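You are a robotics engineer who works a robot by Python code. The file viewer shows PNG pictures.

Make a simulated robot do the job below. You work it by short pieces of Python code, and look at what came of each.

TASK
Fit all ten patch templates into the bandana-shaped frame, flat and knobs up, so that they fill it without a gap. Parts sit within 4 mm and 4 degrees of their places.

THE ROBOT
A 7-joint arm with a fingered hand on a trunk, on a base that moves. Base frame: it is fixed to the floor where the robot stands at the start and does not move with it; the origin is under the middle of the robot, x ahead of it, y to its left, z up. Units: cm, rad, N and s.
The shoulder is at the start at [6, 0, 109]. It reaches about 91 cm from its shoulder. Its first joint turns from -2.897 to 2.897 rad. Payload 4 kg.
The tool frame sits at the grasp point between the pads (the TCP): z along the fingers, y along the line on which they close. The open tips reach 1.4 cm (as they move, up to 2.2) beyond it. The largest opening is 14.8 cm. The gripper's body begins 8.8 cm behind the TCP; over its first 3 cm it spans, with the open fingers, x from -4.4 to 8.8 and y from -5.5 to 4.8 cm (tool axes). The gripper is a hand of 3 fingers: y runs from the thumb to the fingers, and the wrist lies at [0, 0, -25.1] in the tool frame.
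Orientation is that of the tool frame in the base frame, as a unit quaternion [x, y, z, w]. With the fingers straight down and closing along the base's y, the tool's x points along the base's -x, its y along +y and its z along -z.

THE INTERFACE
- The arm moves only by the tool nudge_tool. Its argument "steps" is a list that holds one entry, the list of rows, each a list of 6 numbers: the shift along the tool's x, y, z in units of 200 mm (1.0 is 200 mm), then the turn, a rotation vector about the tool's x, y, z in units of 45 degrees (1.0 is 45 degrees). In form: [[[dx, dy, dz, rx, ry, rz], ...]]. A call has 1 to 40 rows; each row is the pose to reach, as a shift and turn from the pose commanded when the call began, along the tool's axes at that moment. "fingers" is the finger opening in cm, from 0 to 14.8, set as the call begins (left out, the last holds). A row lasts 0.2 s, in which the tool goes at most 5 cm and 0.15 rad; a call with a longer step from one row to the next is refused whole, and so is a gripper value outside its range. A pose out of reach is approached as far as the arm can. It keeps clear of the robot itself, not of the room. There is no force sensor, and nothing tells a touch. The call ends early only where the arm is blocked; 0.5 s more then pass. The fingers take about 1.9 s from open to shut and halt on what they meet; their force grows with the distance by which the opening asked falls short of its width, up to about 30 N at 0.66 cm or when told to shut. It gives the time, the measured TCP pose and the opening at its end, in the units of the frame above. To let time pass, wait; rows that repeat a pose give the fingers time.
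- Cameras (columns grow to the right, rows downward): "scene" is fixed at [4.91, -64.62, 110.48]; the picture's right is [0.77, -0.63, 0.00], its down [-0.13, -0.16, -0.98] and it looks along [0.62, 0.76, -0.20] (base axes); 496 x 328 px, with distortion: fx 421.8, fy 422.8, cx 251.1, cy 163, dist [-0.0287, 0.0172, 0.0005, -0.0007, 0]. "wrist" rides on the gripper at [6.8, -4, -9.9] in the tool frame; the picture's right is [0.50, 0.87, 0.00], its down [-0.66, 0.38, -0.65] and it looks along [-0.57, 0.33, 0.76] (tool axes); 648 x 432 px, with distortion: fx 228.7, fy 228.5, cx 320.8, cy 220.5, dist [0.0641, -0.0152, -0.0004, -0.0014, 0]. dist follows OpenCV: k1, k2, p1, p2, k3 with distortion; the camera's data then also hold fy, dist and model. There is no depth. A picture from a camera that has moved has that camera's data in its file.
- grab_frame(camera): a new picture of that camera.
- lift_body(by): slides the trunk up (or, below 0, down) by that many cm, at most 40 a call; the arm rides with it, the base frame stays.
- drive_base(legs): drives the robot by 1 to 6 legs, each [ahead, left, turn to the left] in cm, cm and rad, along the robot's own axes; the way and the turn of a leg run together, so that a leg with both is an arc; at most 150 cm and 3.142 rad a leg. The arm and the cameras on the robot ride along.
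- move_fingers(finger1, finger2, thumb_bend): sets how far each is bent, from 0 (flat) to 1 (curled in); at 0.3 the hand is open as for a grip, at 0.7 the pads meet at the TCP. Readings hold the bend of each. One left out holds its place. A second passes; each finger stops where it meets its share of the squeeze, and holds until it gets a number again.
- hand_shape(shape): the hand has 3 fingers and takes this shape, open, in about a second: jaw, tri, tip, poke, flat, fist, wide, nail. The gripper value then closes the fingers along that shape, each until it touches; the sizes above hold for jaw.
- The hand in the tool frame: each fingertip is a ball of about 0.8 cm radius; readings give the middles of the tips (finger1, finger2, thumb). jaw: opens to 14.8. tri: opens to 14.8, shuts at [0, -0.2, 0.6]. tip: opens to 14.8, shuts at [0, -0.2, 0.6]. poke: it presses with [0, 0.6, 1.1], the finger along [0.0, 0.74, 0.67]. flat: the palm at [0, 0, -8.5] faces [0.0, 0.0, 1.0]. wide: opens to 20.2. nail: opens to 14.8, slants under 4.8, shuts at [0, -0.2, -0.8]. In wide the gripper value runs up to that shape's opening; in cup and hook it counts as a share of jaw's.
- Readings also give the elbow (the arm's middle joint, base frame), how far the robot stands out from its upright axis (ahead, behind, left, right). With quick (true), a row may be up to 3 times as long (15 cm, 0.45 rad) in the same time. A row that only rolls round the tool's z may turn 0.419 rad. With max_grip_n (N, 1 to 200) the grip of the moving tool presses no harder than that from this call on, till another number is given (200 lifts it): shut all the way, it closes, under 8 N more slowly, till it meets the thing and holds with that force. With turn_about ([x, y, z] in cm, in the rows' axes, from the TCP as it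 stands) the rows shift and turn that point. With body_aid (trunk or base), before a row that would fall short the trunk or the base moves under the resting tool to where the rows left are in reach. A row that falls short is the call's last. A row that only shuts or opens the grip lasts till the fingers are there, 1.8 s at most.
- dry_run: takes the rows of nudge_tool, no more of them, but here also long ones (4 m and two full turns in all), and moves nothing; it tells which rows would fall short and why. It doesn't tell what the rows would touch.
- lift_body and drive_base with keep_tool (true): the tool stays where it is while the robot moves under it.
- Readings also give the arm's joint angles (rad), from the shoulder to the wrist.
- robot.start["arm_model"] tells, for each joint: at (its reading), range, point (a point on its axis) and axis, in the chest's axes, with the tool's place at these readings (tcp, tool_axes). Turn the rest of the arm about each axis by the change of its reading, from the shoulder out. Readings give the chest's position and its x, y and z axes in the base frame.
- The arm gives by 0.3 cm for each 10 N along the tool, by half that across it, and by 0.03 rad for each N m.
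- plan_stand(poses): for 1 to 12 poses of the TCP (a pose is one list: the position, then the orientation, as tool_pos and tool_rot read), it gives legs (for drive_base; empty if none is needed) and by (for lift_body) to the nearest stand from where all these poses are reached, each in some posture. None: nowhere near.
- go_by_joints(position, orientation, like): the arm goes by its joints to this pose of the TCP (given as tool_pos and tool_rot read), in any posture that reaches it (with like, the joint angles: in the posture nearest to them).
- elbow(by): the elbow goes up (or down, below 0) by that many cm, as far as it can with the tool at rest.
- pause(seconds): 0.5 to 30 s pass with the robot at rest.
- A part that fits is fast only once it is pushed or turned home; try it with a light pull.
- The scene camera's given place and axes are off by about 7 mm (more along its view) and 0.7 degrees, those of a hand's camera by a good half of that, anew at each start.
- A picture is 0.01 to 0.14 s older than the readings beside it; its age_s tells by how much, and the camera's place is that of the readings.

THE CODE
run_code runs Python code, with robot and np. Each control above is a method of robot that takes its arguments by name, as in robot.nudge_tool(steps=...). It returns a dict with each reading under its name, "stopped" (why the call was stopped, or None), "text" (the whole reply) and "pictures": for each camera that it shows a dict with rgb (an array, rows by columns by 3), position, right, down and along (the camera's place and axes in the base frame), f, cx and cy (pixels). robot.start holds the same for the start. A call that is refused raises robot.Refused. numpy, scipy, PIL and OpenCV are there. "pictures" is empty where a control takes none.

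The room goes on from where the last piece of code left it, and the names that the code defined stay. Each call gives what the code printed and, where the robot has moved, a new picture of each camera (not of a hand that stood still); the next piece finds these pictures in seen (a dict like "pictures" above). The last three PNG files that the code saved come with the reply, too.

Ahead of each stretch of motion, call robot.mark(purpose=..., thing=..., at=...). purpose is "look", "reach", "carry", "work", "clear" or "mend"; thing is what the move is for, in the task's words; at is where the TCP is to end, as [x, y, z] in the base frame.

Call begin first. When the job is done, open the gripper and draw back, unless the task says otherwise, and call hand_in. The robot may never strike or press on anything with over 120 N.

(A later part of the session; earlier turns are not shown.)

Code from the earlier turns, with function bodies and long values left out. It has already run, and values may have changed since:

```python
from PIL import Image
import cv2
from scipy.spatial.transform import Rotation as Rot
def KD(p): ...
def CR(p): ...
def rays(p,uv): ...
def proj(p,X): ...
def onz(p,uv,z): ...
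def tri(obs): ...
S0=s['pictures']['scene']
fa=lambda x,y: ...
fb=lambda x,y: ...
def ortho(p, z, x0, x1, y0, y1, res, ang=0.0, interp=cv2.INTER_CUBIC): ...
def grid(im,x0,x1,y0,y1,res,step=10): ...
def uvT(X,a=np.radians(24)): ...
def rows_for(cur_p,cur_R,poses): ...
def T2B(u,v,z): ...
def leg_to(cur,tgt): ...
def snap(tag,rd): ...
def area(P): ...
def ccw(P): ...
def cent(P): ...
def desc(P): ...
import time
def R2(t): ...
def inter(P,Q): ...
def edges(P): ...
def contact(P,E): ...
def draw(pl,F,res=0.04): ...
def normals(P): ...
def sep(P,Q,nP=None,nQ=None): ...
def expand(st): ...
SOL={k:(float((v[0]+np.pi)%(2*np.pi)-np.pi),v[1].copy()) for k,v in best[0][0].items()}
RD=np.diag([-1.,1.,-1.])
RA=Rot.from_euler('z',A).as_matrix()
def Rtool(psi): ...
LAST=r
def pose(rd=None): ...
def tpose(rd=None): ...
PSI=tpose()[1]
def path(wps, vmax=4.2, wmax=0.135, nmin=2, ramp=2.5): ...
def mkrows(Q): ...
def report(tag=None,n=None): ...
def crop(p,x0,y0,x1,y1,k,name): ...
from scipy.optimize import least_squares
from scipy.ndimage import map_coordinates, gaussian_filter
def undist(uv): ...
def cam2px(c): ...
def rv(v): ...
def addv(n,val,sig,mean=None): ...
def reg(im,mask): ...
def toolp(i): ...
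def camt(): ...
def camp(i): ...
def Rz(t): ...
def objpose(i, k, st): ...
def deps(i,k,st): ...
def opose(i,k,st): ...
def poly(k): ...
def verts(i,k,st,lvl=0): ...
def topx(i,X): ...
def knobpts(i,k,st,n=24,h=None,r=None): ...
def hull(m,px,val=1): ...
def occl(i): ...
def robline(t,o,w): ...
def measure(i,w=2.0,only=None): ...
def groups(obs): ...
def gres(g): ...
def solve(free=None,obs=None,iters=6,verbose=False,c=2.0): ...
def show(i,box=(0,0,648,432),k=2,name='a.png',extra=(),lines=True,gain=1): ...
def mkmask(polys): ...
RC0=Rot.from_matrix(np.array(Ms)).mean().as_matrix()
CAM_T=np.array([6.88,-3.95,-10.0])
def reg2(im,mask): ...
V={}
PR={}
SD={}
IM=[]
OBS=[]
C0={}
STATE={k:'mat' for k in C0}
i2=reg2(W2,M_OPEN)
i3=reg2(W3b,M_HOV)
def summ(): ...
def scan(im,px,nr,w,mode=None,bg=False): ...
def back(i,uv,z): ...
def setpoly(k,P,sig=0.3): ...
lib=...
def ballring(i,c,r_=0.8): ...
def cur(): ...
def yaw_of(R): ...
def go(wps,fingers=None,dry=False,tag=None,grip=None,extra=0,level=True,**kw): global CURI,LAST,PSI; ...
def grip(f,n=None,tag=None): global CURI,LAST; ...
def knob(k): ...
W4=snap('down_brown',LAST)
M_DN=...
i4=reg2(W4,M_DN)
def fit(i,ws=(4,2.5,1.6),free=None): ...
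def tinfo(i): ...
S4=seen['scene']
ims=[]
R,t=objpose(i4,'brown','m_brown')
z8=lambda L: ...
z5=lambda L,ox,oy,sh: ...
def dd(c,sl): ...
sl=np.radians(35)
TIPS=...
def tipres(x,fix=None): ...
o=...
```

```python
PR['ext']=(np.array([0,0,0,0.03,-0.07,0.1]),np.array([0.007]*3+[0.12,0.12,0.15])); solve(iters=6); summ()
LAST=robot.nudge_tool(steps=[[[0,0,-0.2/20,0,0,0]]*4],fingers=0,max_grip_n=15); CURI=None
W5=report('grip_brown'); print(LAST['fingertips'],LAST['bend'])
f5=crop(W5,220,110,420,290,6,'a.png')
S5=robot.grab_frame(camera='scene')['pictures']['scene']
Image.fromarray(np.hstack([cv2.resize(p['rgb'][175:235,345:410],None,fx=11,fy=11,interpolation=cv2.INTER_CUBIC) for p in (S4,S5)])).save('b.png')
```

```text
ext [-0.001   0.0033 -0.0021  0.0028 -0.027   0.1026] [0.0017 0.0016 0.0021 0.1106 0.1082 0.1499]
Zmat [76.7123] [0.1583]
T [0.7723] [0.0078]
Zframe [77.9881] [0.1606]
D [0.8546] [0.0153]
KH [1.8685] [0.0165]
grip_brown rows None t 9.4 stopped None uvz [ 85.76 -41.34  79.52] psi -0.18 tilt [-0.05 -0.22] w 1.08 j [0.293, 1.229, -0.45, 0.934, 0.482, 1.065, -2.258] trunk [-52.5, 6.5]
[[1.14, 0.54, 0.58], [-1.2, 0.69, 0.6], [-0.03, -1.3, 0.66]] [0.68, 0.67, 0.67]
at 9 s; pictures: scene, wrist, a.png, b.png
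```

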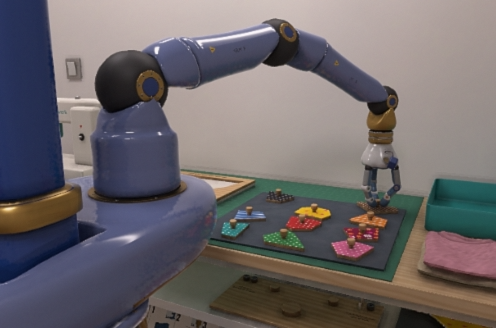

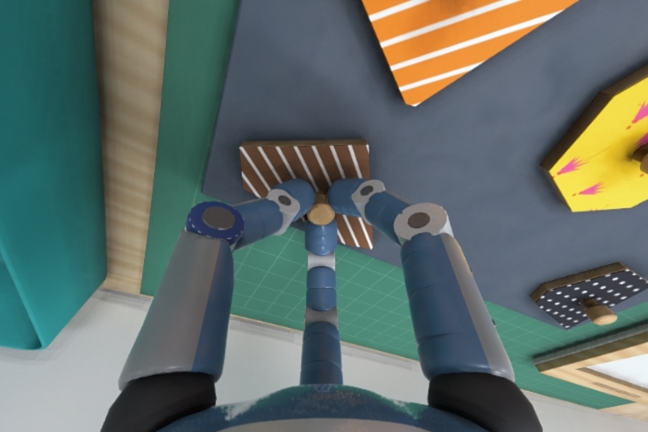

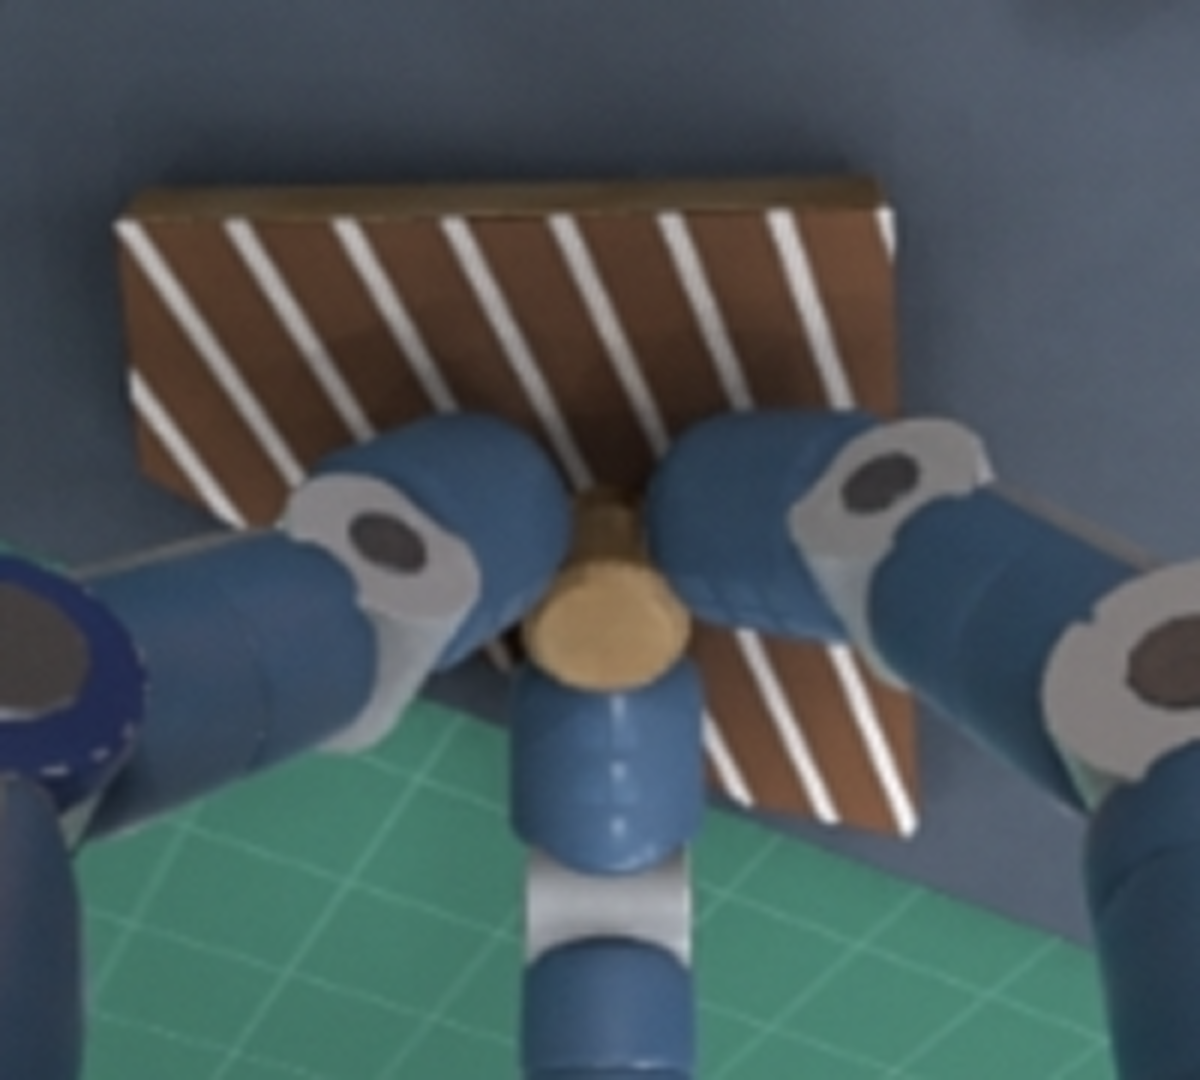

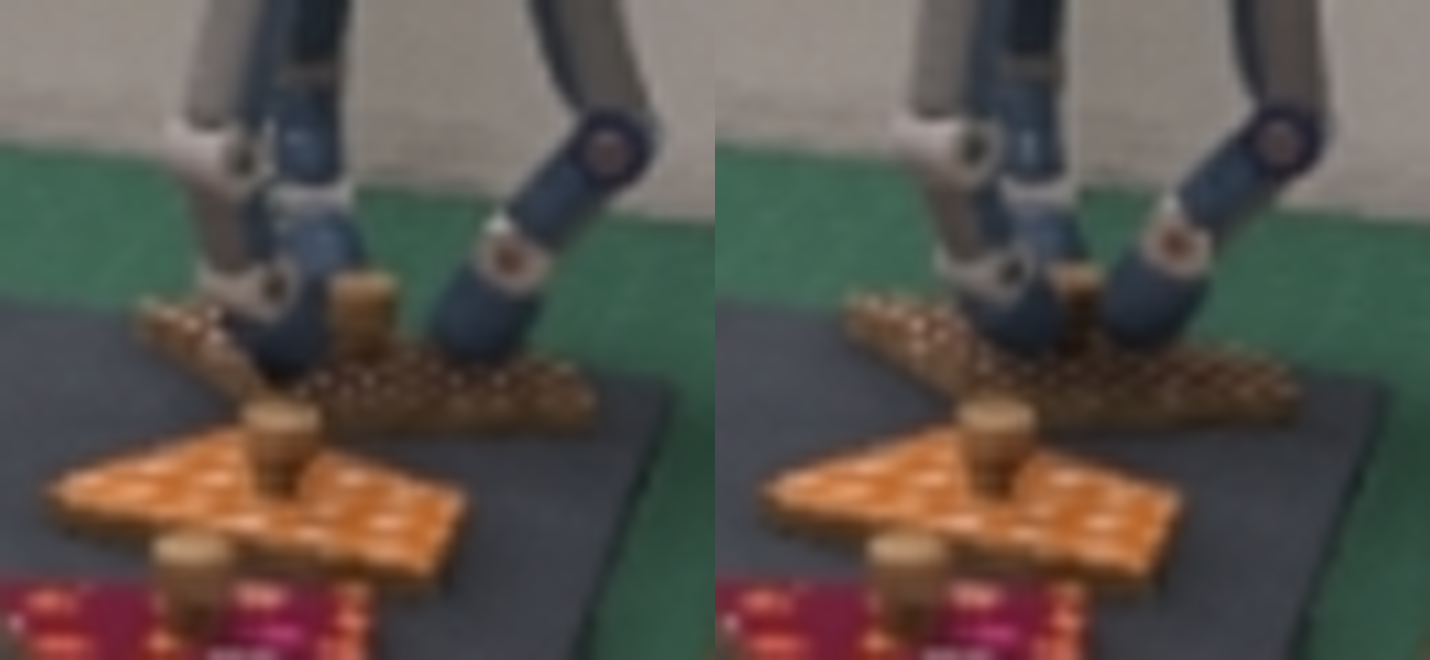

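```python
M_GR=mkmask([[(110,432),(117,385),(183,235),(182,215),(198,199),(232,203),(264,196),(272,186),(296,175),(312,182),(318,195),(326,190),(333,179),(350,175),(380,177),(388,188),(412,201),(440,202),(455,232),(515,365),(535,432),
 (420,432),(418,370),(400,250),(372,228),(358,218),(341,217),(345,400),(298,400),(302,222),(292,227),(280,238),(237,252),(222,375),(222,432)],
 [(150,432),(220,400),(320,380),(430,400),(480,432)]])
def hold(k,i,name,st_prev):
    R,t=objpose(i,k,st_prev); Rt,pt=toolp(i); M=(Rt@RD).T; Q=M@R
    addv(name,np.r_[0,0,np.arctan2(Q[1,0],Q[0,0]),M@(t-pt)],[0.05,0.05,0.3,0.5,0.5,0.5]); STATE[k]=name; IM[i]['st'][k]=name
STATE['brown']='m_brown'
i5=reg2(W5,M_GR); hold('brown',i5,'h_brown0','m_brown'); V['h_brown0'][5]+=0.2
fit(i5,free=['h_brown0']); tinfo(i5)
def hinfo(k,st):
    d=V[st]; kk=rv([d[0],d[1],0])@Rz(d[2])@np.r_[V['K'+k][:2],1.2]+d[3:]
    print(st,'tilt',np.degrees(d[:2]).round(2),'yaw',round(np.degrees(d[2]),2),'t',d[3:].round(2),'knob',kk.round(2),'sd',np.degrees(SD[st][:3]).round(2),SD[st][3:].round(3))
hinfo('brown','h_brown0'); print(verts(i5,'brown','h_brown0').round(2))
show(i5,(230,130,400,280),8,'b.png',extra=[ballring(i5,c) for c in LAST['fingertips']],gain=1.6)
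```

```text
est [ 85.72 -41.33  79.52] psi -0.18 tilt [ 0.   -0.32] d [-0.001 -0.001 -0.    -0.034  0.021  0.015]
h_brown0 tilt [-0.77 -5.4 ] yaw -1.58 t [ 0.79 -0.1  -1.93] knob [-0.08  0.12 -0.8 ] sd [0.35 0.43 0.16] [0.008 0.008 0.015]
[[ 87.59 -45.7   77.78]
 [ 88.71 -37.66  77.73]
 [ 88.18 -35.42  77.64]
 [ 81.7  -40.68  77.13]
 [ 85.11 -46.56  77.56]]
at 9 s; pictures: b.png
```

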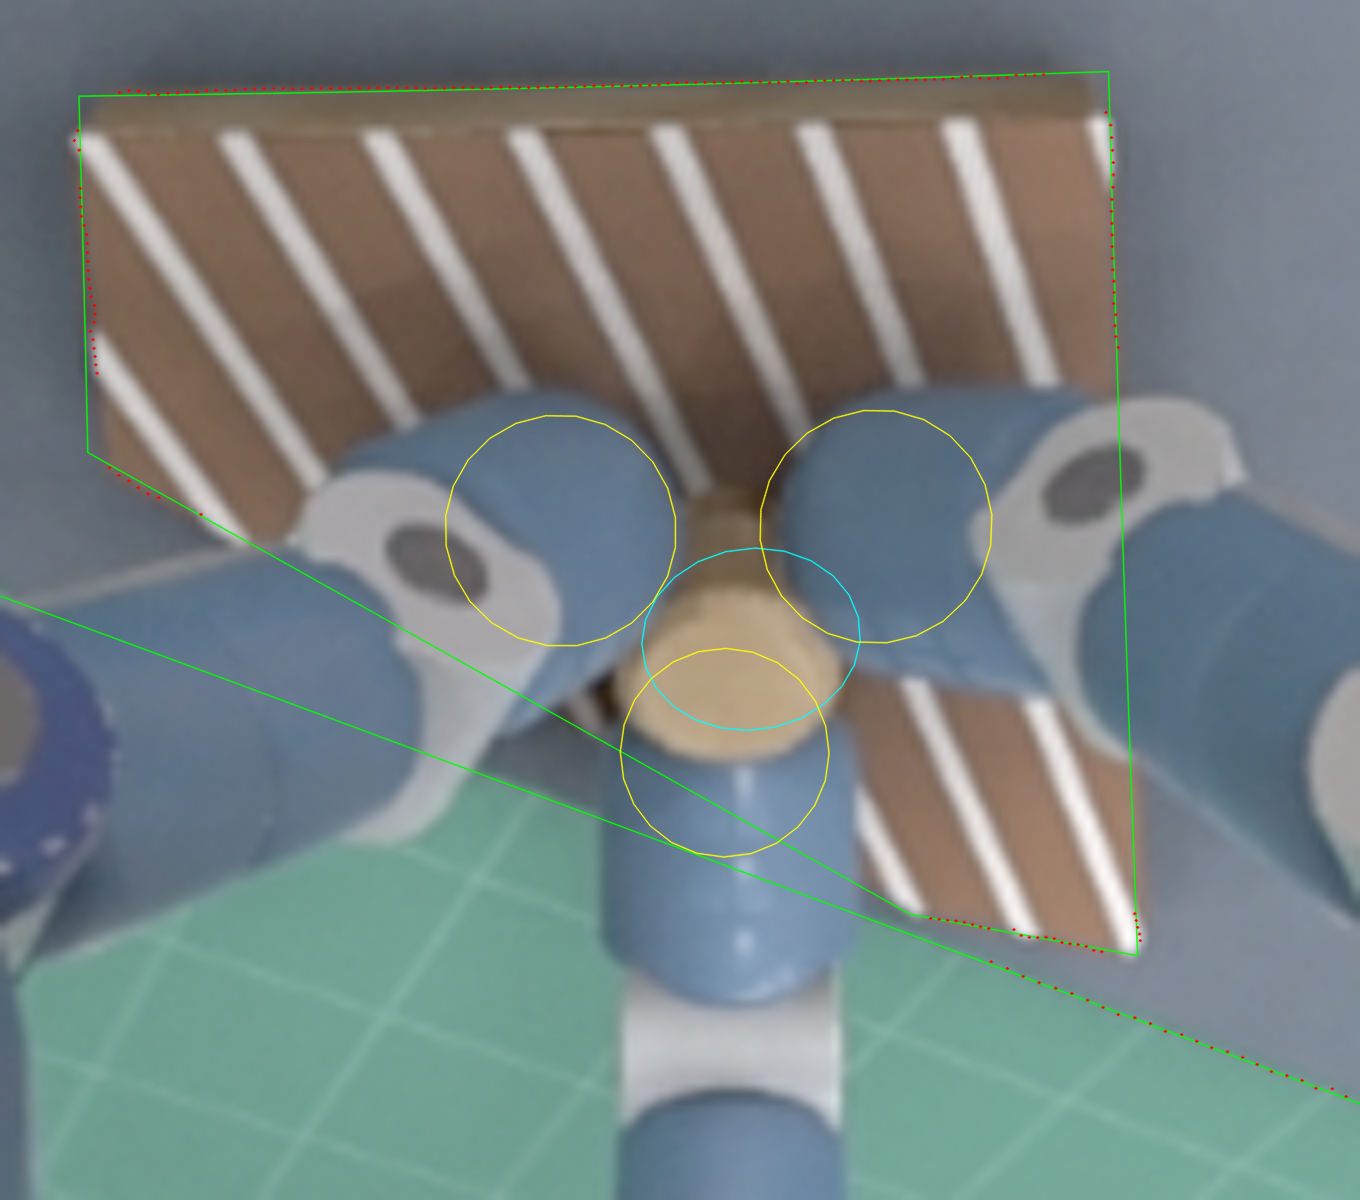

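```python
lib2=r'''
def scanline(im,px,nr,t,w,mode=None,bg=False):
    s=np.arange(-w-1.5,w+1.51,0.25)
    def smp(ss):
        q=px[:,None,:]+ss[None,:,None]*nr[:,None,:]
        return np.stack([map_coordinates(im['g'][...,c],[q[...,1],q[...,0]],order=1,mode='nearest') for c in range(3)],-1)
    pr=smp(s); dv=pr[:,4:]-pr[:,:-4]; g=np.linalg.norm(dv,axis=-1); sm=s[2:-2]
    if mode is not None: g=g*(np.sign(dv.sum(-1))==mode)
    g=gaussian_filter(g,(0,1.0)); sc=np.sqrt(g*np.minimum(g,60))
    if bg:
        b0=smp(np.array([w+2.5])); sc=sc/(1+(np.linalg.norm(smp(sm+1.8)-b0,axis=-1)/(12+0.3*g))**4)
    tn=(t-t[0])/(t[-1]-t[0]); o=np.arange(-w,w+.01,0.25 if w<=3 else 0.5); a0,a1=np.meshgrid(o,o); a0=a0.ravel();a1=a1.ravel()
    L=np.linalg.norm(px[-1]-px[0]); kp=np.abs(a0-a1)<=max(0.6,0.07*L); a0=a0[kp];a1=a1[kp]
    J=np.round((a0[:,None]+(a1-a0)[:,None]*tn-sm[0])*4).astype(int); ar=np.arange(len(px))
    S=sc[ar[None,:],J].sum(1)*np.exp(-0.25*(a0**2+a1**2)/(1.6*w)**2); j=J[S.argmax()].copy()
    for _ in range(2):
        j=np.clip(j,1,len(sm)-2); j=j+(g[ar,j+1]>g[ar,j]).astype(int)-(g[ar,j-1]>g[ar,j]).astype(int)
    j=np.clip(j,1,len(sm)-2); a,b,c=g[ar,j-1],g[ar,j],g[ar,j+1]; den=a-2*b+c
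    off=sm[j]+0.25*np.where(den<-1e-6,0.5*(a-c)/np.minimum(den,-1e-6),0).clip(-1,1)
    return off,b,(b>=a)&(b>=c)&(b>6)
TEX=[]
def local(i,k,st,q):
    Rc,pc=camp(i); R,t=opose(i,k,st); d=q@(Rc.T@R); c=R.T@(pc-t); return c[:2]-d[:,:2]*(c[2]/d[:,2])[:,None]
def warp(i,k,res=0.04,m=None):
    im=IM[i]; st=im['st'][k]; R,t=opose(i,k,st); g=np.arange(-6.5,6.5,res); X,Y=np.meshgrid(g,g)
    P=np.c_[X.ravel(),Y.ravel(),np.zeros(X.size)]; px=topx(i,P@R.T+t).reshape(X.shape+(2,)).astype(np.float32)
    if m is None: m=occl(i)
    mm=m[0] if st[0]=='h' else m[1]
    rgb=cv2.remap(im['rgb'],px[...,0],px[...,1],cv2.INTER_CUBIC)
    ok=cv2.remap(1-mm,px[...,0],px[...,1],cv2.INTER_NEAREST)>0
    ok&=(px[...,0]>3)&(px[...,0]<644)&(px[...,1]>3)&(px[...,1]<428)
    c=topx(i,np.array([[0,0,0],[.1,0,0],[0,.1,0]])@R.T+t); sv=np.linalg.svd((c[1:]-c[0])*10,compute_uv=False); ps=1/max(sv[1],1e-3)
    n,d=normals(poly(k)); ins=(P[:,:2]@n.T-d).max(1).reshape(X.shape); ok&=ins<-(0.05+1.6*min(ps,0.2))
    return rgb,ok,ps,g
def hp(rgb,ok,sg,res):
    f=rgb.astype(np.float32); L=np.log(0.25*f[...,0]+0.6*f[...,1]+0.15*f[...,2]+15); o=ok.astype(np.float32)
    nb=lambda s:cv2.GaussianBlur(L*o,(0,0),s)/np.maximum(cv2.GaussianBlur(o,(0,0),s),1e-3)
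    return (nb(max(sg/res,0.5))-nb(0.3/res))*o
def texmatch(ia,ib,k,rng=0.2,ma=None,mb=None):
    res=0.04; ra,oa,pa,g=warp(ia,k,res,ma); rb,ob,pb,_=warp(ib,k,res,mb)
    TEX[:]=[x for x in TEX if not(x['a']==ia and x['b']==ib and x['k']==k)]
    pm=max(pa,pb)
    if pm>0.17 or (oa&ob).sum()*res*res<2: return None
    Ia=hp(ra,oa,np.sqrt(pm*pm-pa*pa+0.0016)*0.8,res); Ib=hp(rb,ob,np.sqrt(pm*pm-pb*pb+0.0016)*0.8,res)
    oa=cv2.erode(oa.astype(np.uint8),np.ones((5,5),np.uint8))>0; obf=cv2.erode(ob.astype(np.uint8),np.ones((5,5),np.uint8)).astype(np.float32)
    gy,gx=np.gradient(Ia); h=20; out=[]
    for cy in range(h,len(g)-h,32):
        for cx in range(h,len(g)-h,32):
            yy,xx=np.nonzero(oa[cy-h:cy+h,cx-h:cx+h]); yy=yy+cy-h; xx=xx+cx-h
            if len(yy)<350: continue
            sh=np.zeros(2); good=False
            for it in range(10):
                v=map_coordinates(obf,[yy+sh[1],xx+sh[0]],order=1)>0.99
                if v.sum()<300: good=False; break
                y,x=yy[v],xx[v]; b=map_coordinates(Ib,[y+sh[1],x+sh[0]],order=1); a=Ia[y,x]; a=a-a.mean(); b=b-b.mean()
                if a.std()<0.02 or b.std()<0.012: good=False; break
                b*=a.std()/b.std(); Jm=np.c_[gx[y,x],gy[y,x]]; H=Jm.T@Jm
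                d=np.linalg.solve(H+0.03*np.trace(H)*np.eye(2),Jm.T@(a-b)); sh+=d; good=True
                if np.abs(d).max()<0.02: break
            if not good or np.linalg.norm(sh)*res>rng or (a*b).mean()/a.var()<0.85: continue
            wg=(Jm**2).sum(1); c=np.array([(x*wg).sum(),(y*wg).sum()])/wg.sum()*res+g[0]
            ev,U=np.linalg.eigh(H); w=np.array([1.0 if ev[0]>0.25*ev[1] else 0.0,1.0])*np.sqrt(ev/ev[1])/(0.22*pm*np.sqrt(max(1,900/v.sum())))
            out.append((c,c+sh*res,U.T*w[:,None]))
    if len(out)<2: return None
    def toq(i,pts):
        Rc,pc=camp(i); R,t=opose(i,k,IM[i]['st'][k]); c=(np.c_[pts,np.zeros(len(pts))]@R.T+t-pc)@Rc; return c/c[:,2:]
    x=dict(a=ia,b=ib,k=k,sa=IM[ia]['st'][k],sb=IM[ib]['st'][k],qa=toq(ia,np.array([o[0] for o in out])),qb=toq(ib,np.array([o[1] for o in out])),W=np.array([o[2] for o in out]))
    TEX.append(x); return len(out)
def texres(x):
    d=local(x['b'],x['k'],x['sb'],x['qb'])-local(x['a'],x['k'],x['sa'],x['qa'])
    r=np.einsum('nij,nj->ni',x['W'],d); return r[np.abs(x['W']).sum(2)>0]
def texdeps(x): return [n for n in deps(x['a'],x['k'],x['sa'])+deps(x['b'],x['k'],x['sb']) if n[0] not in 'PK']
'''
lib=lib.replace("off,g,ok=scan(im,px,nr,ww,mode,bg=(k in C0 and sw<0.6 and st[0] in 'mh'))","off,g,ok=scanline(im,px,nr,t,ww,mode,bg=(k in C0 and sw<0.6 and st[0]=='m'))")
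lib=lib.replace("if inl.sum()<max(6,0.35*tot): continue","if inl.sum()<max(6,0.2*tot): continue")
lib=lib.replace("if facing and k!='black' and k!='mat' and lvl==0: mode=-1","if facing and k not in('black','mat','brown') and lvl==0: mode=-1")
lib=lib.replace("+[(f,d,False) for f,d in EXTRA]","+[(f,d,False) for f,d in EXTRA]+[((lambda x=x:texres(x)),texdeps(x),True) for x in TEX]")
lib=lib.replace("if k in C0 and st[0]!='h':\n            X=knobpts","if k in C0:\n            X=knobpts")
lib=lib.replace("                off,g,o2=scan(im,px,nr,min(w,3)); ok&=o2\n                if ok.sum()>=10:","                if st[0]=='h': ok=nr[:,1]>0.45\n                off,g,o2=scan(im,px,nr,min(w,3)); ok&=o2\n                if ok.sum()>=8 and np.ptp(px[:,0])>9:")
exec(lib); exec(lib2)
REF={'brown':[i3],'yellow':[i3,i2],'orange':[i3,i2],'black':[i3],'red':[i2],'mag':[i2],'teal':[i2],'green':[i2],'blue':[],'pink':[]}
def texall(i,rng=0.25,only=None):
    mb=occl(i); out={}
    for k in C0:
        if k not in IM[i]['st'] or (only and k not in only) or k in IM[i].get('notex',()): continue
        for a in REF[k]:
            if a!=i:
                n=texmatch(a,i,k,rng,mb=mb)
                if n: out[(k,a)]=n
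    return out
def fit(i,ws=(4,2.5,1.6),free=None,tex=True):
    for n_,w in enumerate(ws):
        measure(i,w)
        if tex: t=texall(i,0.3 if n_<len(ws)-1 else 0.12)
        solve(free=['im%d'%i]+list(free or []),obs=[o for o in OBS if o['i']==i or o['st'] in (free or [])])
    return t if tex else None
print(fit(i4,(2,1.6),free=['m_brown']))
hold('brown',i4,'h_brown0','m_brown'); IM[i4]['st']['brown']='m_brown'
t0=time.time(); print(fit(i5,(2.5,2,1.6),free=['h_brown0']),time.time()-t0); hinfo('brown','h_brown0')
for i in range(len(IM)): measure(i,1.6); print(i,texall(i))
solve(verbose=True); summ(); hinfo('brown','h_brown0'); tinfo(i5); print(verts(i5,'brown','h_brown0').round(2),time.time()-t0)
for x in TEX: print(x['k'],x['a'],x['b'],np.sqrt((texres(x)**2).mean()).round(2),end='; ')
show(i5,(230,130,400,280),8,'b.png',gain=1.6)
```

```text
{('brown', 3): 13, ('yellow', 3): 8, ('yellow', 2): 5, ('orange', 3): 11, ('orange', 2): 7}
{('brown', 3): 14, ('yellow', 3): 8, ('yellow', 2): 7, ('orange', 3): 11, ('orange', 2): 7} 5.18349552154541
h_brown0 tilt [0.63 0.32] yaw -0.38 t [ 0.97  0.   -1.98] knob [ 0.22  0.18 -0.77] sd [0.21 0.29 0.11] [0.009 0.006 0.014]
0 {('green', 2): 7}
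1 {}
2 {('yellow', 3): 12, ('orange', 3): 8}
3 {('yellow', 2): 11, ('orange', 2): 7}
4 {('brown', 3): 13, ('yellow', 3): 8, ('yellow', 2): 5, ('orange', 3): 11, ('orange', 2): 7}
5 {('brown', 3): 14, ('yellow', 3): 8, ('yellow', 2): 7, ('orange', 3): 11, ('orange', 2): 7}
n 1013 median |r| 0.23 >3: 0.003
ext [-0.001   0.0034 -0.0029  0.0082 -0.0373  0.0822] [0.0015 0.0015 0.002  0.1105 0.1079 0.1436]
Zmat [76.7202] [0.1498]
T [0.7745] [0.006]
Zframe [78.0021] [0.152]
D [0.854] [0.0132]
KH [1.9047] [0.0211]
h_brown0 tilt [0.55 0.41] yaw -0.44 t [ 0.95  0.   -1.97] knob [ 0.19  0.15 -0.76] sd [0.23 0.34 0.14] [0.033 0.033 0.146]
est [ 85.73 -41.34  79.52] psi -0.17 tilt [-0.02 -0.3 ] d [-0.001 -0.001 -0.    -0.026  0.017  0.013]
[[ 87.88 -45.56  77.52]
 [ 88.83 -37.47  77.55]
 [ 88.25 -35.31  77.56]
 [ 81.83 -40.68  77.59]
 [ 85.41 -46.51  77.54]] 16.178807735443115
green 2 0 0.13; yellow 3 2 0.32; orange 3 2 0.12; yellow 2 3 0.36; orange 2 3 0.15; brown 3 4 0.13; yellow 3 4 1.18; yellow 2 4 0.61; orange 3 4 0.16; orange 2 4 0.15; brown 3 5 0.33; yellow 3 5 0.21; yellow 2 5 0.57; orange 3 5 0.17; orange 2 5 0.12;
at 9 s; pictures: b.png
```

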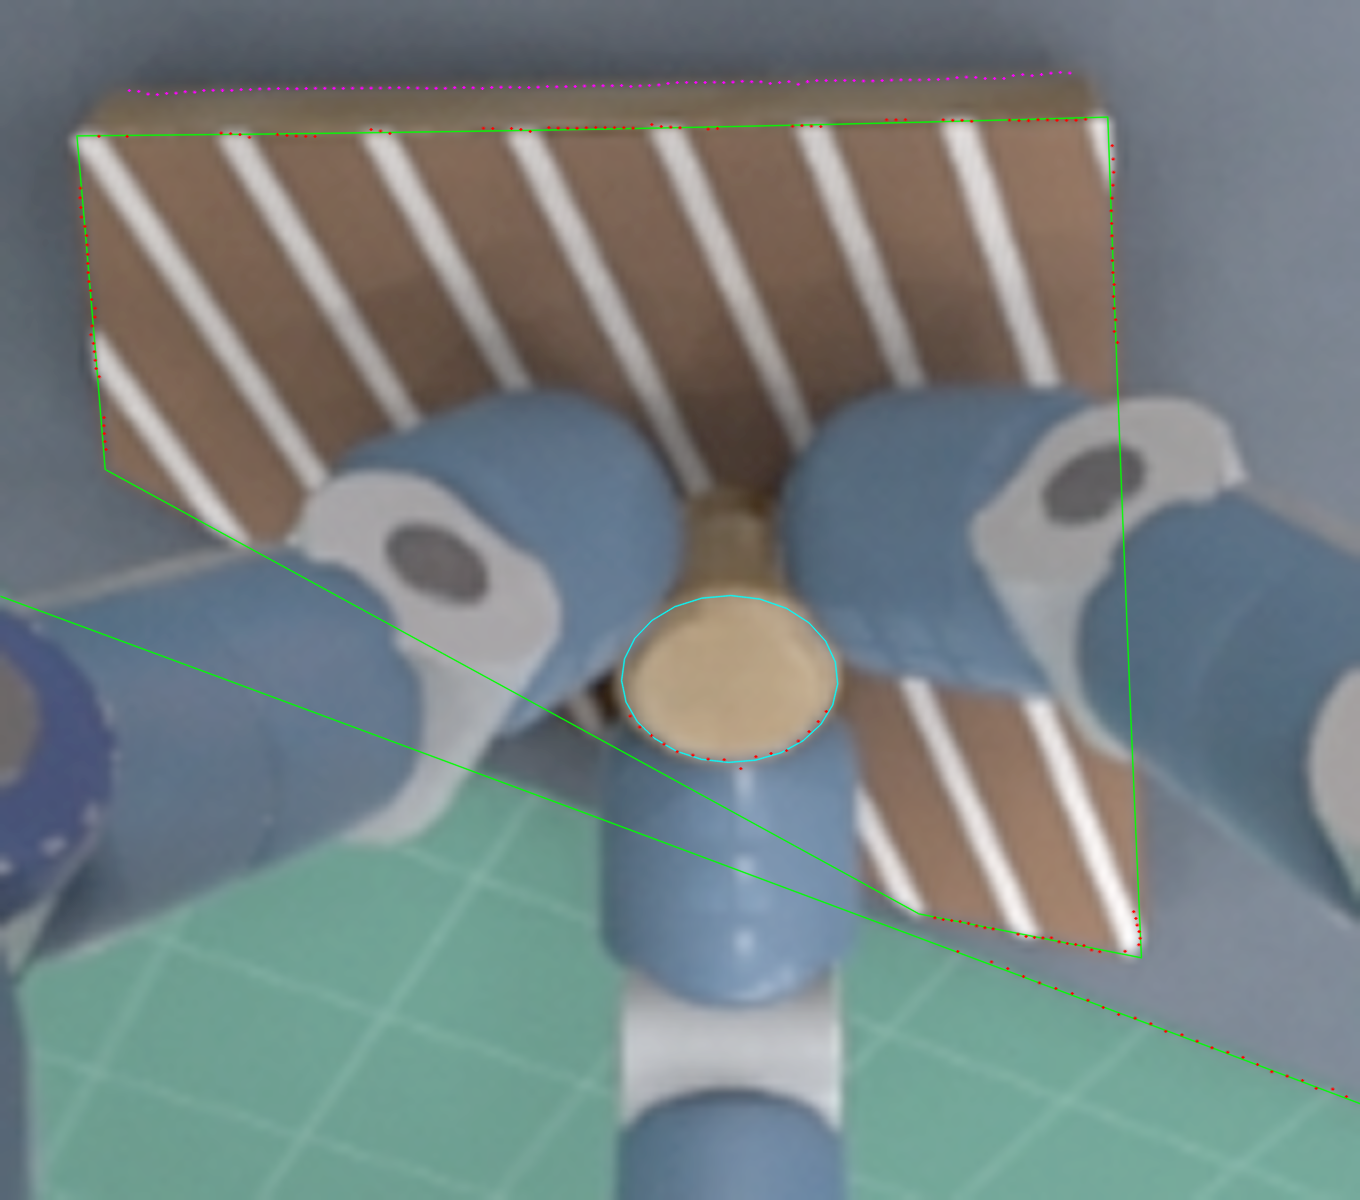

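```python
lib2=lib2.replace("/(0.22*pm*","/(0.12*pm*"); 
_T=TEX; exec(lib2); TEX=_T
for x in TEX: x['W']=x['W']*0.22/0.12
CURI=i5
p=cur()[1]
robot.mark(purpose='carry',thing='brown striped patch template',at=[float(x) for x in T2B(76.3,14.1,80)])
print(go([(p[0]-0.3,p[1]+0.2,p[2]+4.5,-0.05),(78,-26,89,np.radians(-65))],dry=True))
W6=go([(p[0]-0.3,p[1]+0.2,p[2]+4.5,-0.05),(78,-26,89,np.radians(-65))],tag='carry_brown1')
cp=np.array(LAST['chest position']); hd=np.arctan2(LAST['chest axes'][0][1],LAST['chest axes'][0][0])
c2=T2B(26.5,2.0,0); leg=leg_to([cp[0],cp[1],hd],[c2[0],c2[1],hd]); print(leg)
LAST=robot.drive_base(legs=[leg]); print(LAST['text']); W7=report('stand2')
print(RA.T@np.array(LAST['chest position']))
```

```text
(11, 'every row is in reach\nfingertips at the last pose, as now bent (base frame): [[81.5, 8.4, 88.4], [83.3, 6.9, 88.4], [81.1, 6.2, 88.3]]')
carry_brown1 rows 11 t 12.1 stopped None uvz [ 78.   -26.13  89.17] psi -64.83 tilt [0.24 0.08] w 1.08 j [-0.236, 0.778, -0.745, 1.688, 0.641, 0.932, -1.189] trunk [-52.5, 6.5]
[2.0070073351007527, 14.681911706212604, 0.0]
t: 13.7
tool_pos: [77.69, 21.67, 88.97]
tool_rot: [0.352, 0.936, 0.002, 0.0]
width: 1.09
shape: jaw
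bend: [0.68, 0.67, 0.67]
fingertips: [[1.14, 0.54, 0.58], [-1.2, 0.69, 0.6], [-0.03, -1.3, 0.66]]
joint angles: [-0.236, 0.778, -0.744, 1.686, 0.639, 0.934, -1.19]
elbow: [50.57, 28.57, 130.83]
trunk travel left (down, up): [-52.5, 6.5]
robot x, y, heading: [24.0, 12.62, 0.421]
stands out: [58.7, 34.9, 33.0, 32.0]
chest position: [23.49, 12.58, 108.93]
chest axes: [[0.9124, 0.4092, -0.0002], [-0.4092, 0.9124, -0.0005], [-0.0001, 0.0006, 1.0]]
stand2 rows None t 13.7 stopped None uvz [ 79.89 -11.11  88.97] psi -64.72 tilt [0.16 0.16] w 1.09 j [-0.236, 0.778, -0.744, 1.686, 0.639, 0.934, -1.19] trunk [-52.5, 6.5]
[ 26.55800443   2.17000011 108.93      ]
at 14 s; pictures: scene, wrist
```

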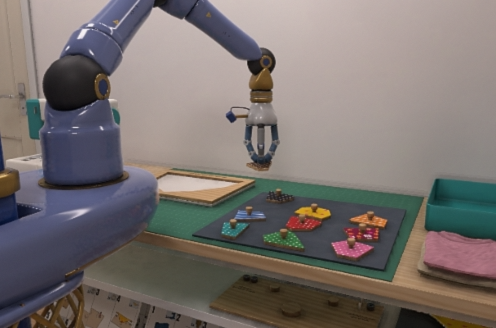

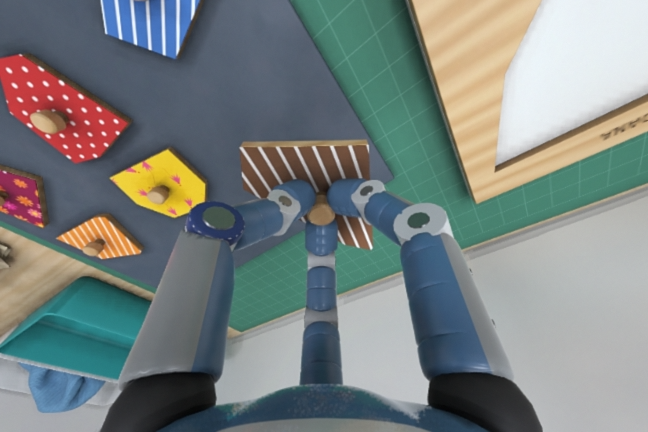

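```python
W8=go([(77.5,14,87.5,np.radians(-143))],tag='over_frame')
i6=reg2(W6,M_GR); i7=reg2(W7,M_GR); i8=reg2(W8,M_GR)
for i in (i6,i7,i8):
    print(fit(i,(6,3,1.8))); tinfo(i)
solve(verbose=True)
for i in (i6,i7,i8): measure(i,2); texall(i)
solve(verbose=True); summ(); hinfo('brown','h_brown0')
for i in range(len(IM)): print(i,V['im%d'%i].round(3))
show(i7,name='a.png'); show(i8,name='b.png'); CURI=i8
```

```text
over_frame rows 12 t 16.6 stopped None uvz [77.55 14.02 87.75] psi -142.99 tilt [-0.14  0.21] w 1.09 j [-0.948, 0.88, -0.997, 1.803, 0.895, 0.988, 0.503] trunk [-52.5, 6.5]
{('brown', 3): 14, ('yellow', 3): 8, ('yellow', 2): 7, ('orange', 3): 3, ('orange', 2): 14, ('red', 2): 15, ('mag', 2): 14}
est [ 77.89 -25.83  89.06] psi -64.91 tilt [0.24 0.1 ] d [-0.     0.    -0.002 -0.102  0.327 -0.041]
{('brown', 3): 14, ('yellow', 3): 7, ('yellow', 2): 9, ('red', 2): 23}
est [ 79.78 -10.94  88.96] psi -64.79 tilt [0.17 0.02] d [-0.001 -0.    -0.002 -0.074  0.197 -0.059]
{('brown', 3): 14}
est [77.54 14.12 87.7 ] psi -142.79 tilt [-0.03  0.16] d [-0.001 -0.002  0.002 -0.005  0.134 -0.006]
n 1658 median |r| 0.31 >3: 0.011
n 1677 median |r| 0.32 >3: 0.014
ext [-2.200e-03  2.100e-03 -2.000e-04  2.205e-01 -1.828e-01  8.480e-02] [0.001  0.0012 0.0014 0.0477 0.0447 0.1436]
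Zmat [76.7036] [0.1474]
T [0.7777] [0.0051]
Zframe [77.9894] [0.1474]
D [0.8556] [0.0077]
KH [1.8833] [0.0079]
h_brown0 tilt [0.53 0.28] yaw -0.42 t [ 0.94  0.03 -1.94] knob [ 0.    0.   -0.73] sd [0.13 0.2  0.08] [0.029 0.028 0.145]
0 [ 0.001  0.002 -0.    -0.013 -0.022 -0.013]
1 [-0.    -0.001  0.003  0.027  0.011  0.018]
2 [ 0.    -0.    -0.001  0.019 -0.006 -0.033]
3 [ 0.001 -0.001 -0.    -0.001  0.003  0.011]
4 [-0.     0.001 -0.     0.035 -0.062 -0.046]
5 [-0.001 -0.001 -0.001 -0.019  0.     0.005]
6 [ 0.    -0.    -0.001 -0.048  0.097 -0.021]
7 [ 0.    -0.    -0.     0.021  0.013  0.022]
8 [ 0.     0.     0.001 -0.007 -0.027  0.055]
at 17 s; pictures: scene, wrist, a.png, b.png
```

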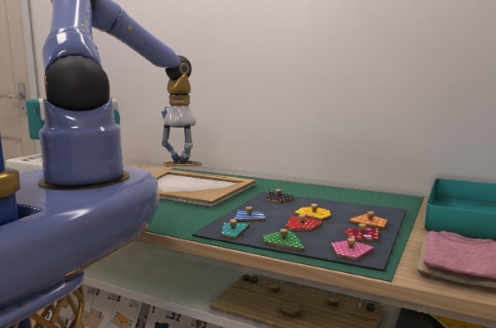

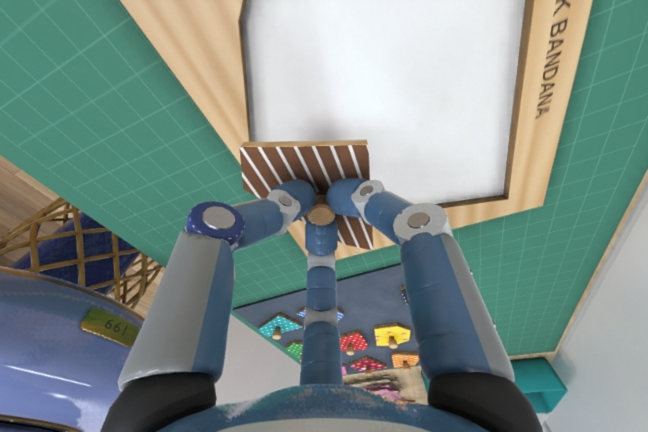

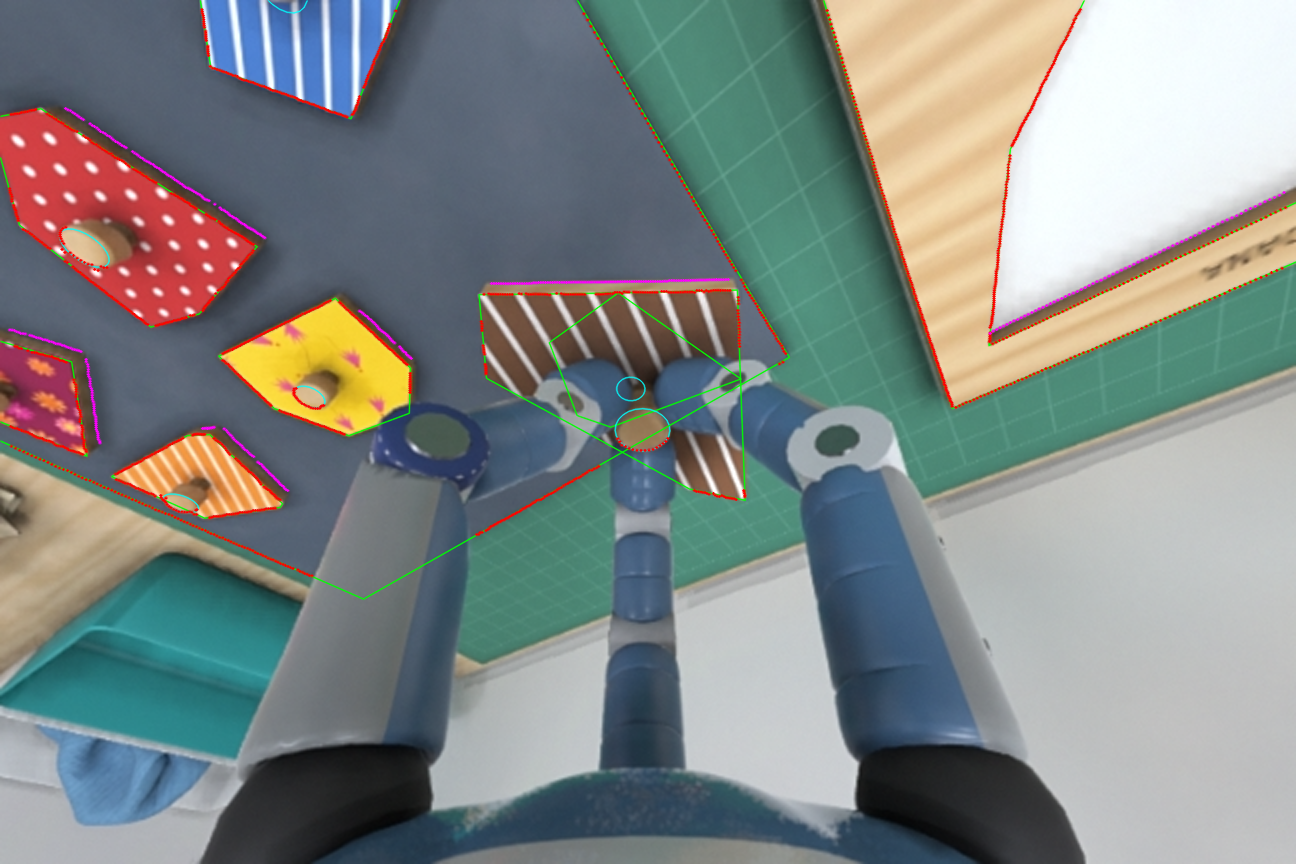

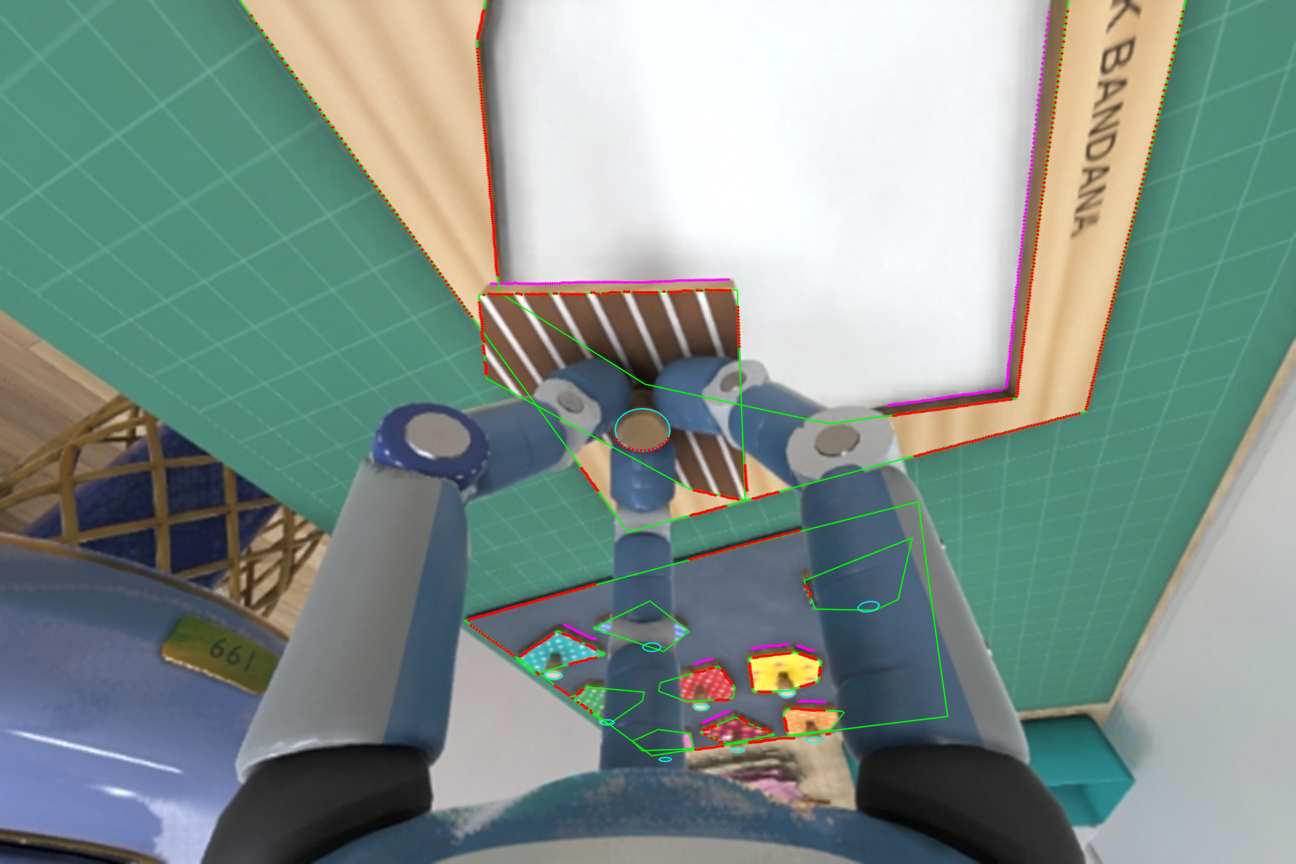

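```python
def place(k,x): return poly(k)@R2(x[2]).T+x[:2]
TG={}
for k,(th,c) in SOL.items(): TG[k]=np.r_[c-R2(th)@cent(poly(k)),th]
def adjacency():
    Pw={k:place(k,TG[k]) for k in TG}; Pw['frame']=poly('frame'); out=[]; ks=list(Pw)
    for a_,ka in enumerate(ks[:-1]):
        for kb in ks[a_+1:]:
            for ea,(p,q) in enumerate(edges(Pw[ka])):
                for eb,(r_,s_) in enumerate(edges(Pw[kb])):
                    if kb!='frame': r_,s_=s_,r_
                    L=np.linalg.norm(s_-r_); d=(s_-r_)/L; l=np.linalg.norm(q-p)
                    if d@(q-p)/l<np.cos(np.radians(10)) or l<0.9: continue
                    t0,t1=(p-r_)@d,(q-r_)@d; ov=min(t1,L)-max(t0,0)
                    h=abs(np.cross(d,(p+q)/2-r_))
                    if ov>0.6*min(l,L) and h<0.8: out.append((ka,ea,kb,eb))
    return out
def gaps(Pw,ADJ):
    out=[]
    for ka,ea,kb,eb in ADJ:
        Pa,Pb=Pw[ka],Pw[kb]; p,q=Pa[ea],Pa[(ea+1)%len(Pa)]; r_,s_=Pb[eb],Pb[(eb+1)%len(Pb)]
        d=(s_-r_)/np.linalg.norm(s_-r_); n=np.array([d[1],-d[0]])*(-1 if kb=='frame' else 1)
        out.append([(0.85*p+0.15*q-r_)@n,(0.15*p+0.85*q-r_)@n])
    return np.array(out)
def layout(fixed={},verbose=True):
    ks=[k for k in TG if k not in fixed]; isf=np.array([a[2]=='frame' for a in ADJ])
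    def mk(x):
        Pw={k:place(k,x[3*j:3*j+3]) for j,k in enumerate(ks)}; Pw.update({k:place(k,v) for k,v in fixed.items()}); Pw['frame']=poly('frame'); return Pw
    f=lambda x:np.r_[(gaps(mk(x),ADJ)-np.where(isf,x[-1],x[-2])[:,None]).ravel(),0.5*(x[-1]-x[-2])]/0.03
    o=least_squares(f,np.r_[np.concatenate([TG[k] for k in ks]),0.1,0.1],loss='soft_l1')
    for j,k in enumerate(ks): TG[k]=o.x[3*j:3*j+3]
    if verbose:
        print('gap pp, pf',o.x[-2:].round(3),'rms',(o.fun.std()*0.03).round(3))
        print('; '.join('%s%d-%s%d %.2f %.2f'%(*a,*g) for a,g in zip(ADJ,gaps(mk(o.x),ADJ))))
    return o.x[-2:]
import warnings; warnings.filterwarnings('ignore')
ADJ=adjacency(); layout(verbose=False); ADJ=adjacency(); print(len(ADJ)); layout()
for k in TG: print(k,TG[k][:2].round(2),np.degrees(TG[k][2]).round(1),desc(poly(k)))
print(desc(poly('frame')),area(poly('frame')),sum(area(poly(k)) for k in C0)); print(poly('frame').round(2)); print(SD['Pframe'].round(3))
Image.fromarray(draw({k:place(k,TG[k]) for k in TG},poly('frame'))).save('a.png')
```

```text
32
gap pp, pf [0.035 0.082] rms 0.027
blue2-green4 0.02 0.03; blue1-yellow0 0.04 0.03; blue0-frame5 0.06 0.08; blue3-frame4 0.09 0.08; green1-black2 0.01 0.03; green0-yellow5 0.03 0.05; green2-frame3 0.08 0.05; green3-frame4 0.08 0.09; brown2-black1 0.06 0.05; brown3-red5 0.04 0.04; brown0-frame2 0.08 0.15; brown1-frame3 0.09 0.08; brown4-frame1 0.10 0.09; black0-red0 0.08 0.01; black4-pink0 0.02 -0.02; black3-yellow4 0.12 0.14; red2-orange0 0.06 0.04; red1-pink4 0.03 0.01; red3-frame0 0.09 0.08; red4-frame1 0.08 0.07; orange3-mag3 0.03 0.06; orange1-pink3 0.01 0.01; orange4-frame6 0.07 0.10; orange5-frame0 0.07 0.05; mag0-teal2 0.04 0.05; mag1-frame5 0.09 0.08; mag2-frame6 0.08 0.11; teal3-pink2 0.01 -0.00; teal0-yellow2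 0.05 0.05; teal1-frame5 0.07 0.05; pink1-yellow3 0.04 -0.01; yellow1-frame5 0.13 0.10
blue [89.4   5.02] 148.1 <77> 7.71 <85> 4.37 <115> 6.18 <83> 6.67
green [84.23  6.74] -74.3 <113> 3.22 <120> 8.81 <54> 8.17 <154> 2.30 <98> 6.16
brown [75.25 13.46] -142.3 <118> 8.12 <159> 2.26 <65> 8.38 <98> 6.85 <100> 2.65
black [81.35 12.7 ] -182.1 <126> 2.14 <131> 8.12 <61> 8.25 <107> 4.54 <114> 4.88
red [77.45 20.32] 147.9 <128> 2.10 <127> 4.25 <127> 5.05 <99> 2.74 <159> 5.40 <80> 6.84
orange [83.4  24.92] -44.0 <81> 5.06 <116> 5.47 <142> 0.49 <129> 6.17 <96> 1.25 <156> 7.28
mag [89.32 28.29] 80.1 <98> 5.56 <102> 6.26 <77> 7.71 <83> 6.12
teal [89.97 21.56] 83.7 <118> 3.50 <82> 8.40 <78> 6.01 <82> 7.08
pink [84.96 19.55] 126.4 <109> 5.14 <123> 3.77 <102> 6.81 <88> 5.48 <117> 4.26
yellow [88.93 12.52] -169.3 <131> 4.37 <96> 7.77 <98> 3.48 <139> 3.75 <125> 4.38 <132> 3.23
<154> 10.20 <159> 8.10 <119> 8.00 <158> 10.40 <155> 9.02 <77> 30.45 <78> 9.05 443.9344644665906 433.7430861484781
[[83.74 29.65]
 [75.77 23.28]
 [71.66 16.29]
 [75.74  9.41]
 [84.02  3.12]
 [92.83  1.18]
 [92.57 31.62]]
[0.984 0.773 0.08  0.077 0.062 0.081 0.154 0.145 0.055 0.044 0.041 0.04
 0.073 0.304]
at 17 s; pictures: a.png
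```

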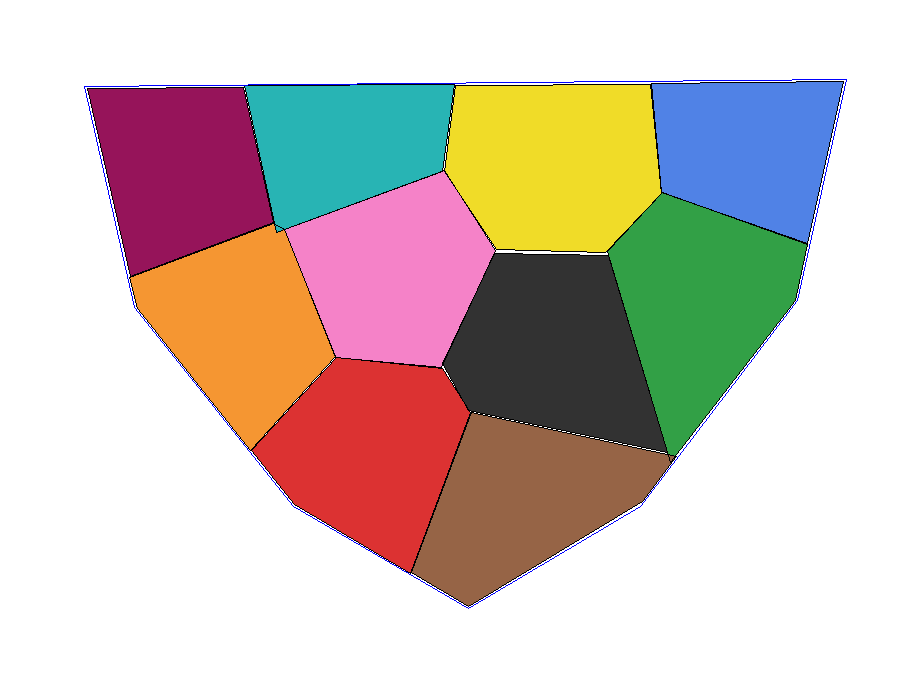

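```python
def go(wps,fingers=None,dry=False,tag=None,grip=None,extra=0,tilt=(0,0,0),**kw):
    global LAST,PSI,CURI
    R,p=cur(); psi=yaw_of(R)
    Q=path([np.r_[p,psi]]+[np.array(w,float) for w in wps],**kw)
    n=len(Q); tl=Rot.from_matrix(R@(Rz(psi)@RD).T).as_rotvec(); t1=tl if tilt is None else np.array(tilt,float)
    rows=rows_for(p,R,[(q[:3],rv(tl+(t1-tl)*(j+1)/n)@Rz(q[3])@RD) for j,q in enumerate(Q)]); rows+=[rows[-1]]*extra
    if dry: return len(rows),robot.dry_run(steps=[rows])['text']
    args={}
    if fingers is not None: args['fingers']=fingers
    if grip is not None: args['max_grip_n']=grip
    LAST=robot.nudge_tool(steps=[rows],**args); PSI=Q[-1][3]; CURI=None
    MOVES.append((tag,Q[-1].copy(),t1))
    return report(tag,len(rows))
MOVES=[]
def ZP(): return V['Zframe'][0]-V['D'][0]+V['T'][0]
def tool_for(k,x,dz,psi_near=None):
    # tool pose that puts held piece k at plane pose x, dz above the frame's floor
    d=V[STATE[k]]; Rh=RD@rv([d[0],d[1],0])@Rz(d[2]); R=Rz(x[2])@Rh.T
    p=np.r_[x[:2],ZP()+dz]-R@RD@d[3:]; psi=yaw_of(R)
    if psi_near is not None: psi=psi_near+(psi-psi_near+np.pi)%(2*np.pi)-np.pi
    return np.r_[p,psi],Rot.from_matrix(R@(Rz(psi)@RD).T).as_rotvec()
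def pstate(i,k):
    R,t=objpose(i,k,IM[i]['st'][k]); c=cent(poly(k)); X=t+R@np.r_[c,0]; th=np.arctan2(R[1,0]-R[0,1],R[0,0]+R[1,1])
    g=TG[k]; cg=g[:2]+R2(g[2])@c; vz=verts(i,k,IM[i]['st'][k])[:,2]-ZP()
    print(k,'off target',(X[:2]-cg).round(3),'yaw',round(np.degrees((th-g[2]+np.pi)%(2*np.pi)-np.pi),2),'height',round(X[2]-ZP(),3),'corners',vz.round(2))
    return np.r_[t[:2],th]
w,tl=tool_for('brown',TG['brown']+[0.25,0,0],1.4); print(w,np.degrees(tl))
W9=go([w],tilt=tl,vmax=2.5,tag='hov_brown')
i9=reg2(W9,M_GR); print(fit(i9,(4,2,1.6),free=['h_brown0'])); tinfo(i9); CURI=i9; pstate(i9,'brown')
show(i9,(120,0,600,320),3)
```

```text
[76.24748455 14.05568679 81.24629652 -2.47683079] [ 2.45915322e-01  5.51189347e-01 -8.69203976e-15]
hov_brown rows 5 t 18.2 stopped None uvz [76.19 14.09 81.14] psi -142.16 tilt [-0.27  0.31] w 1.09 j [-0.908, 0.972, -0.888, 1.855, 1.021, 0.86, 0.403] trunk [-52.5, 6.5]
{('brown', 3): 16}
est [76.2  14.02 81.11] psi -142.06 tilt [-0.38  0.29] d [-0.     0.001  0.001  0.022 -0.025  0.037]
brown off target [ 0.209 -0.035] yaw -0.11 height 1.267 corners [1.26 1.27 1.28 1.27 1.26]
at 18 s; pictures: scene, wrist, a.png
```

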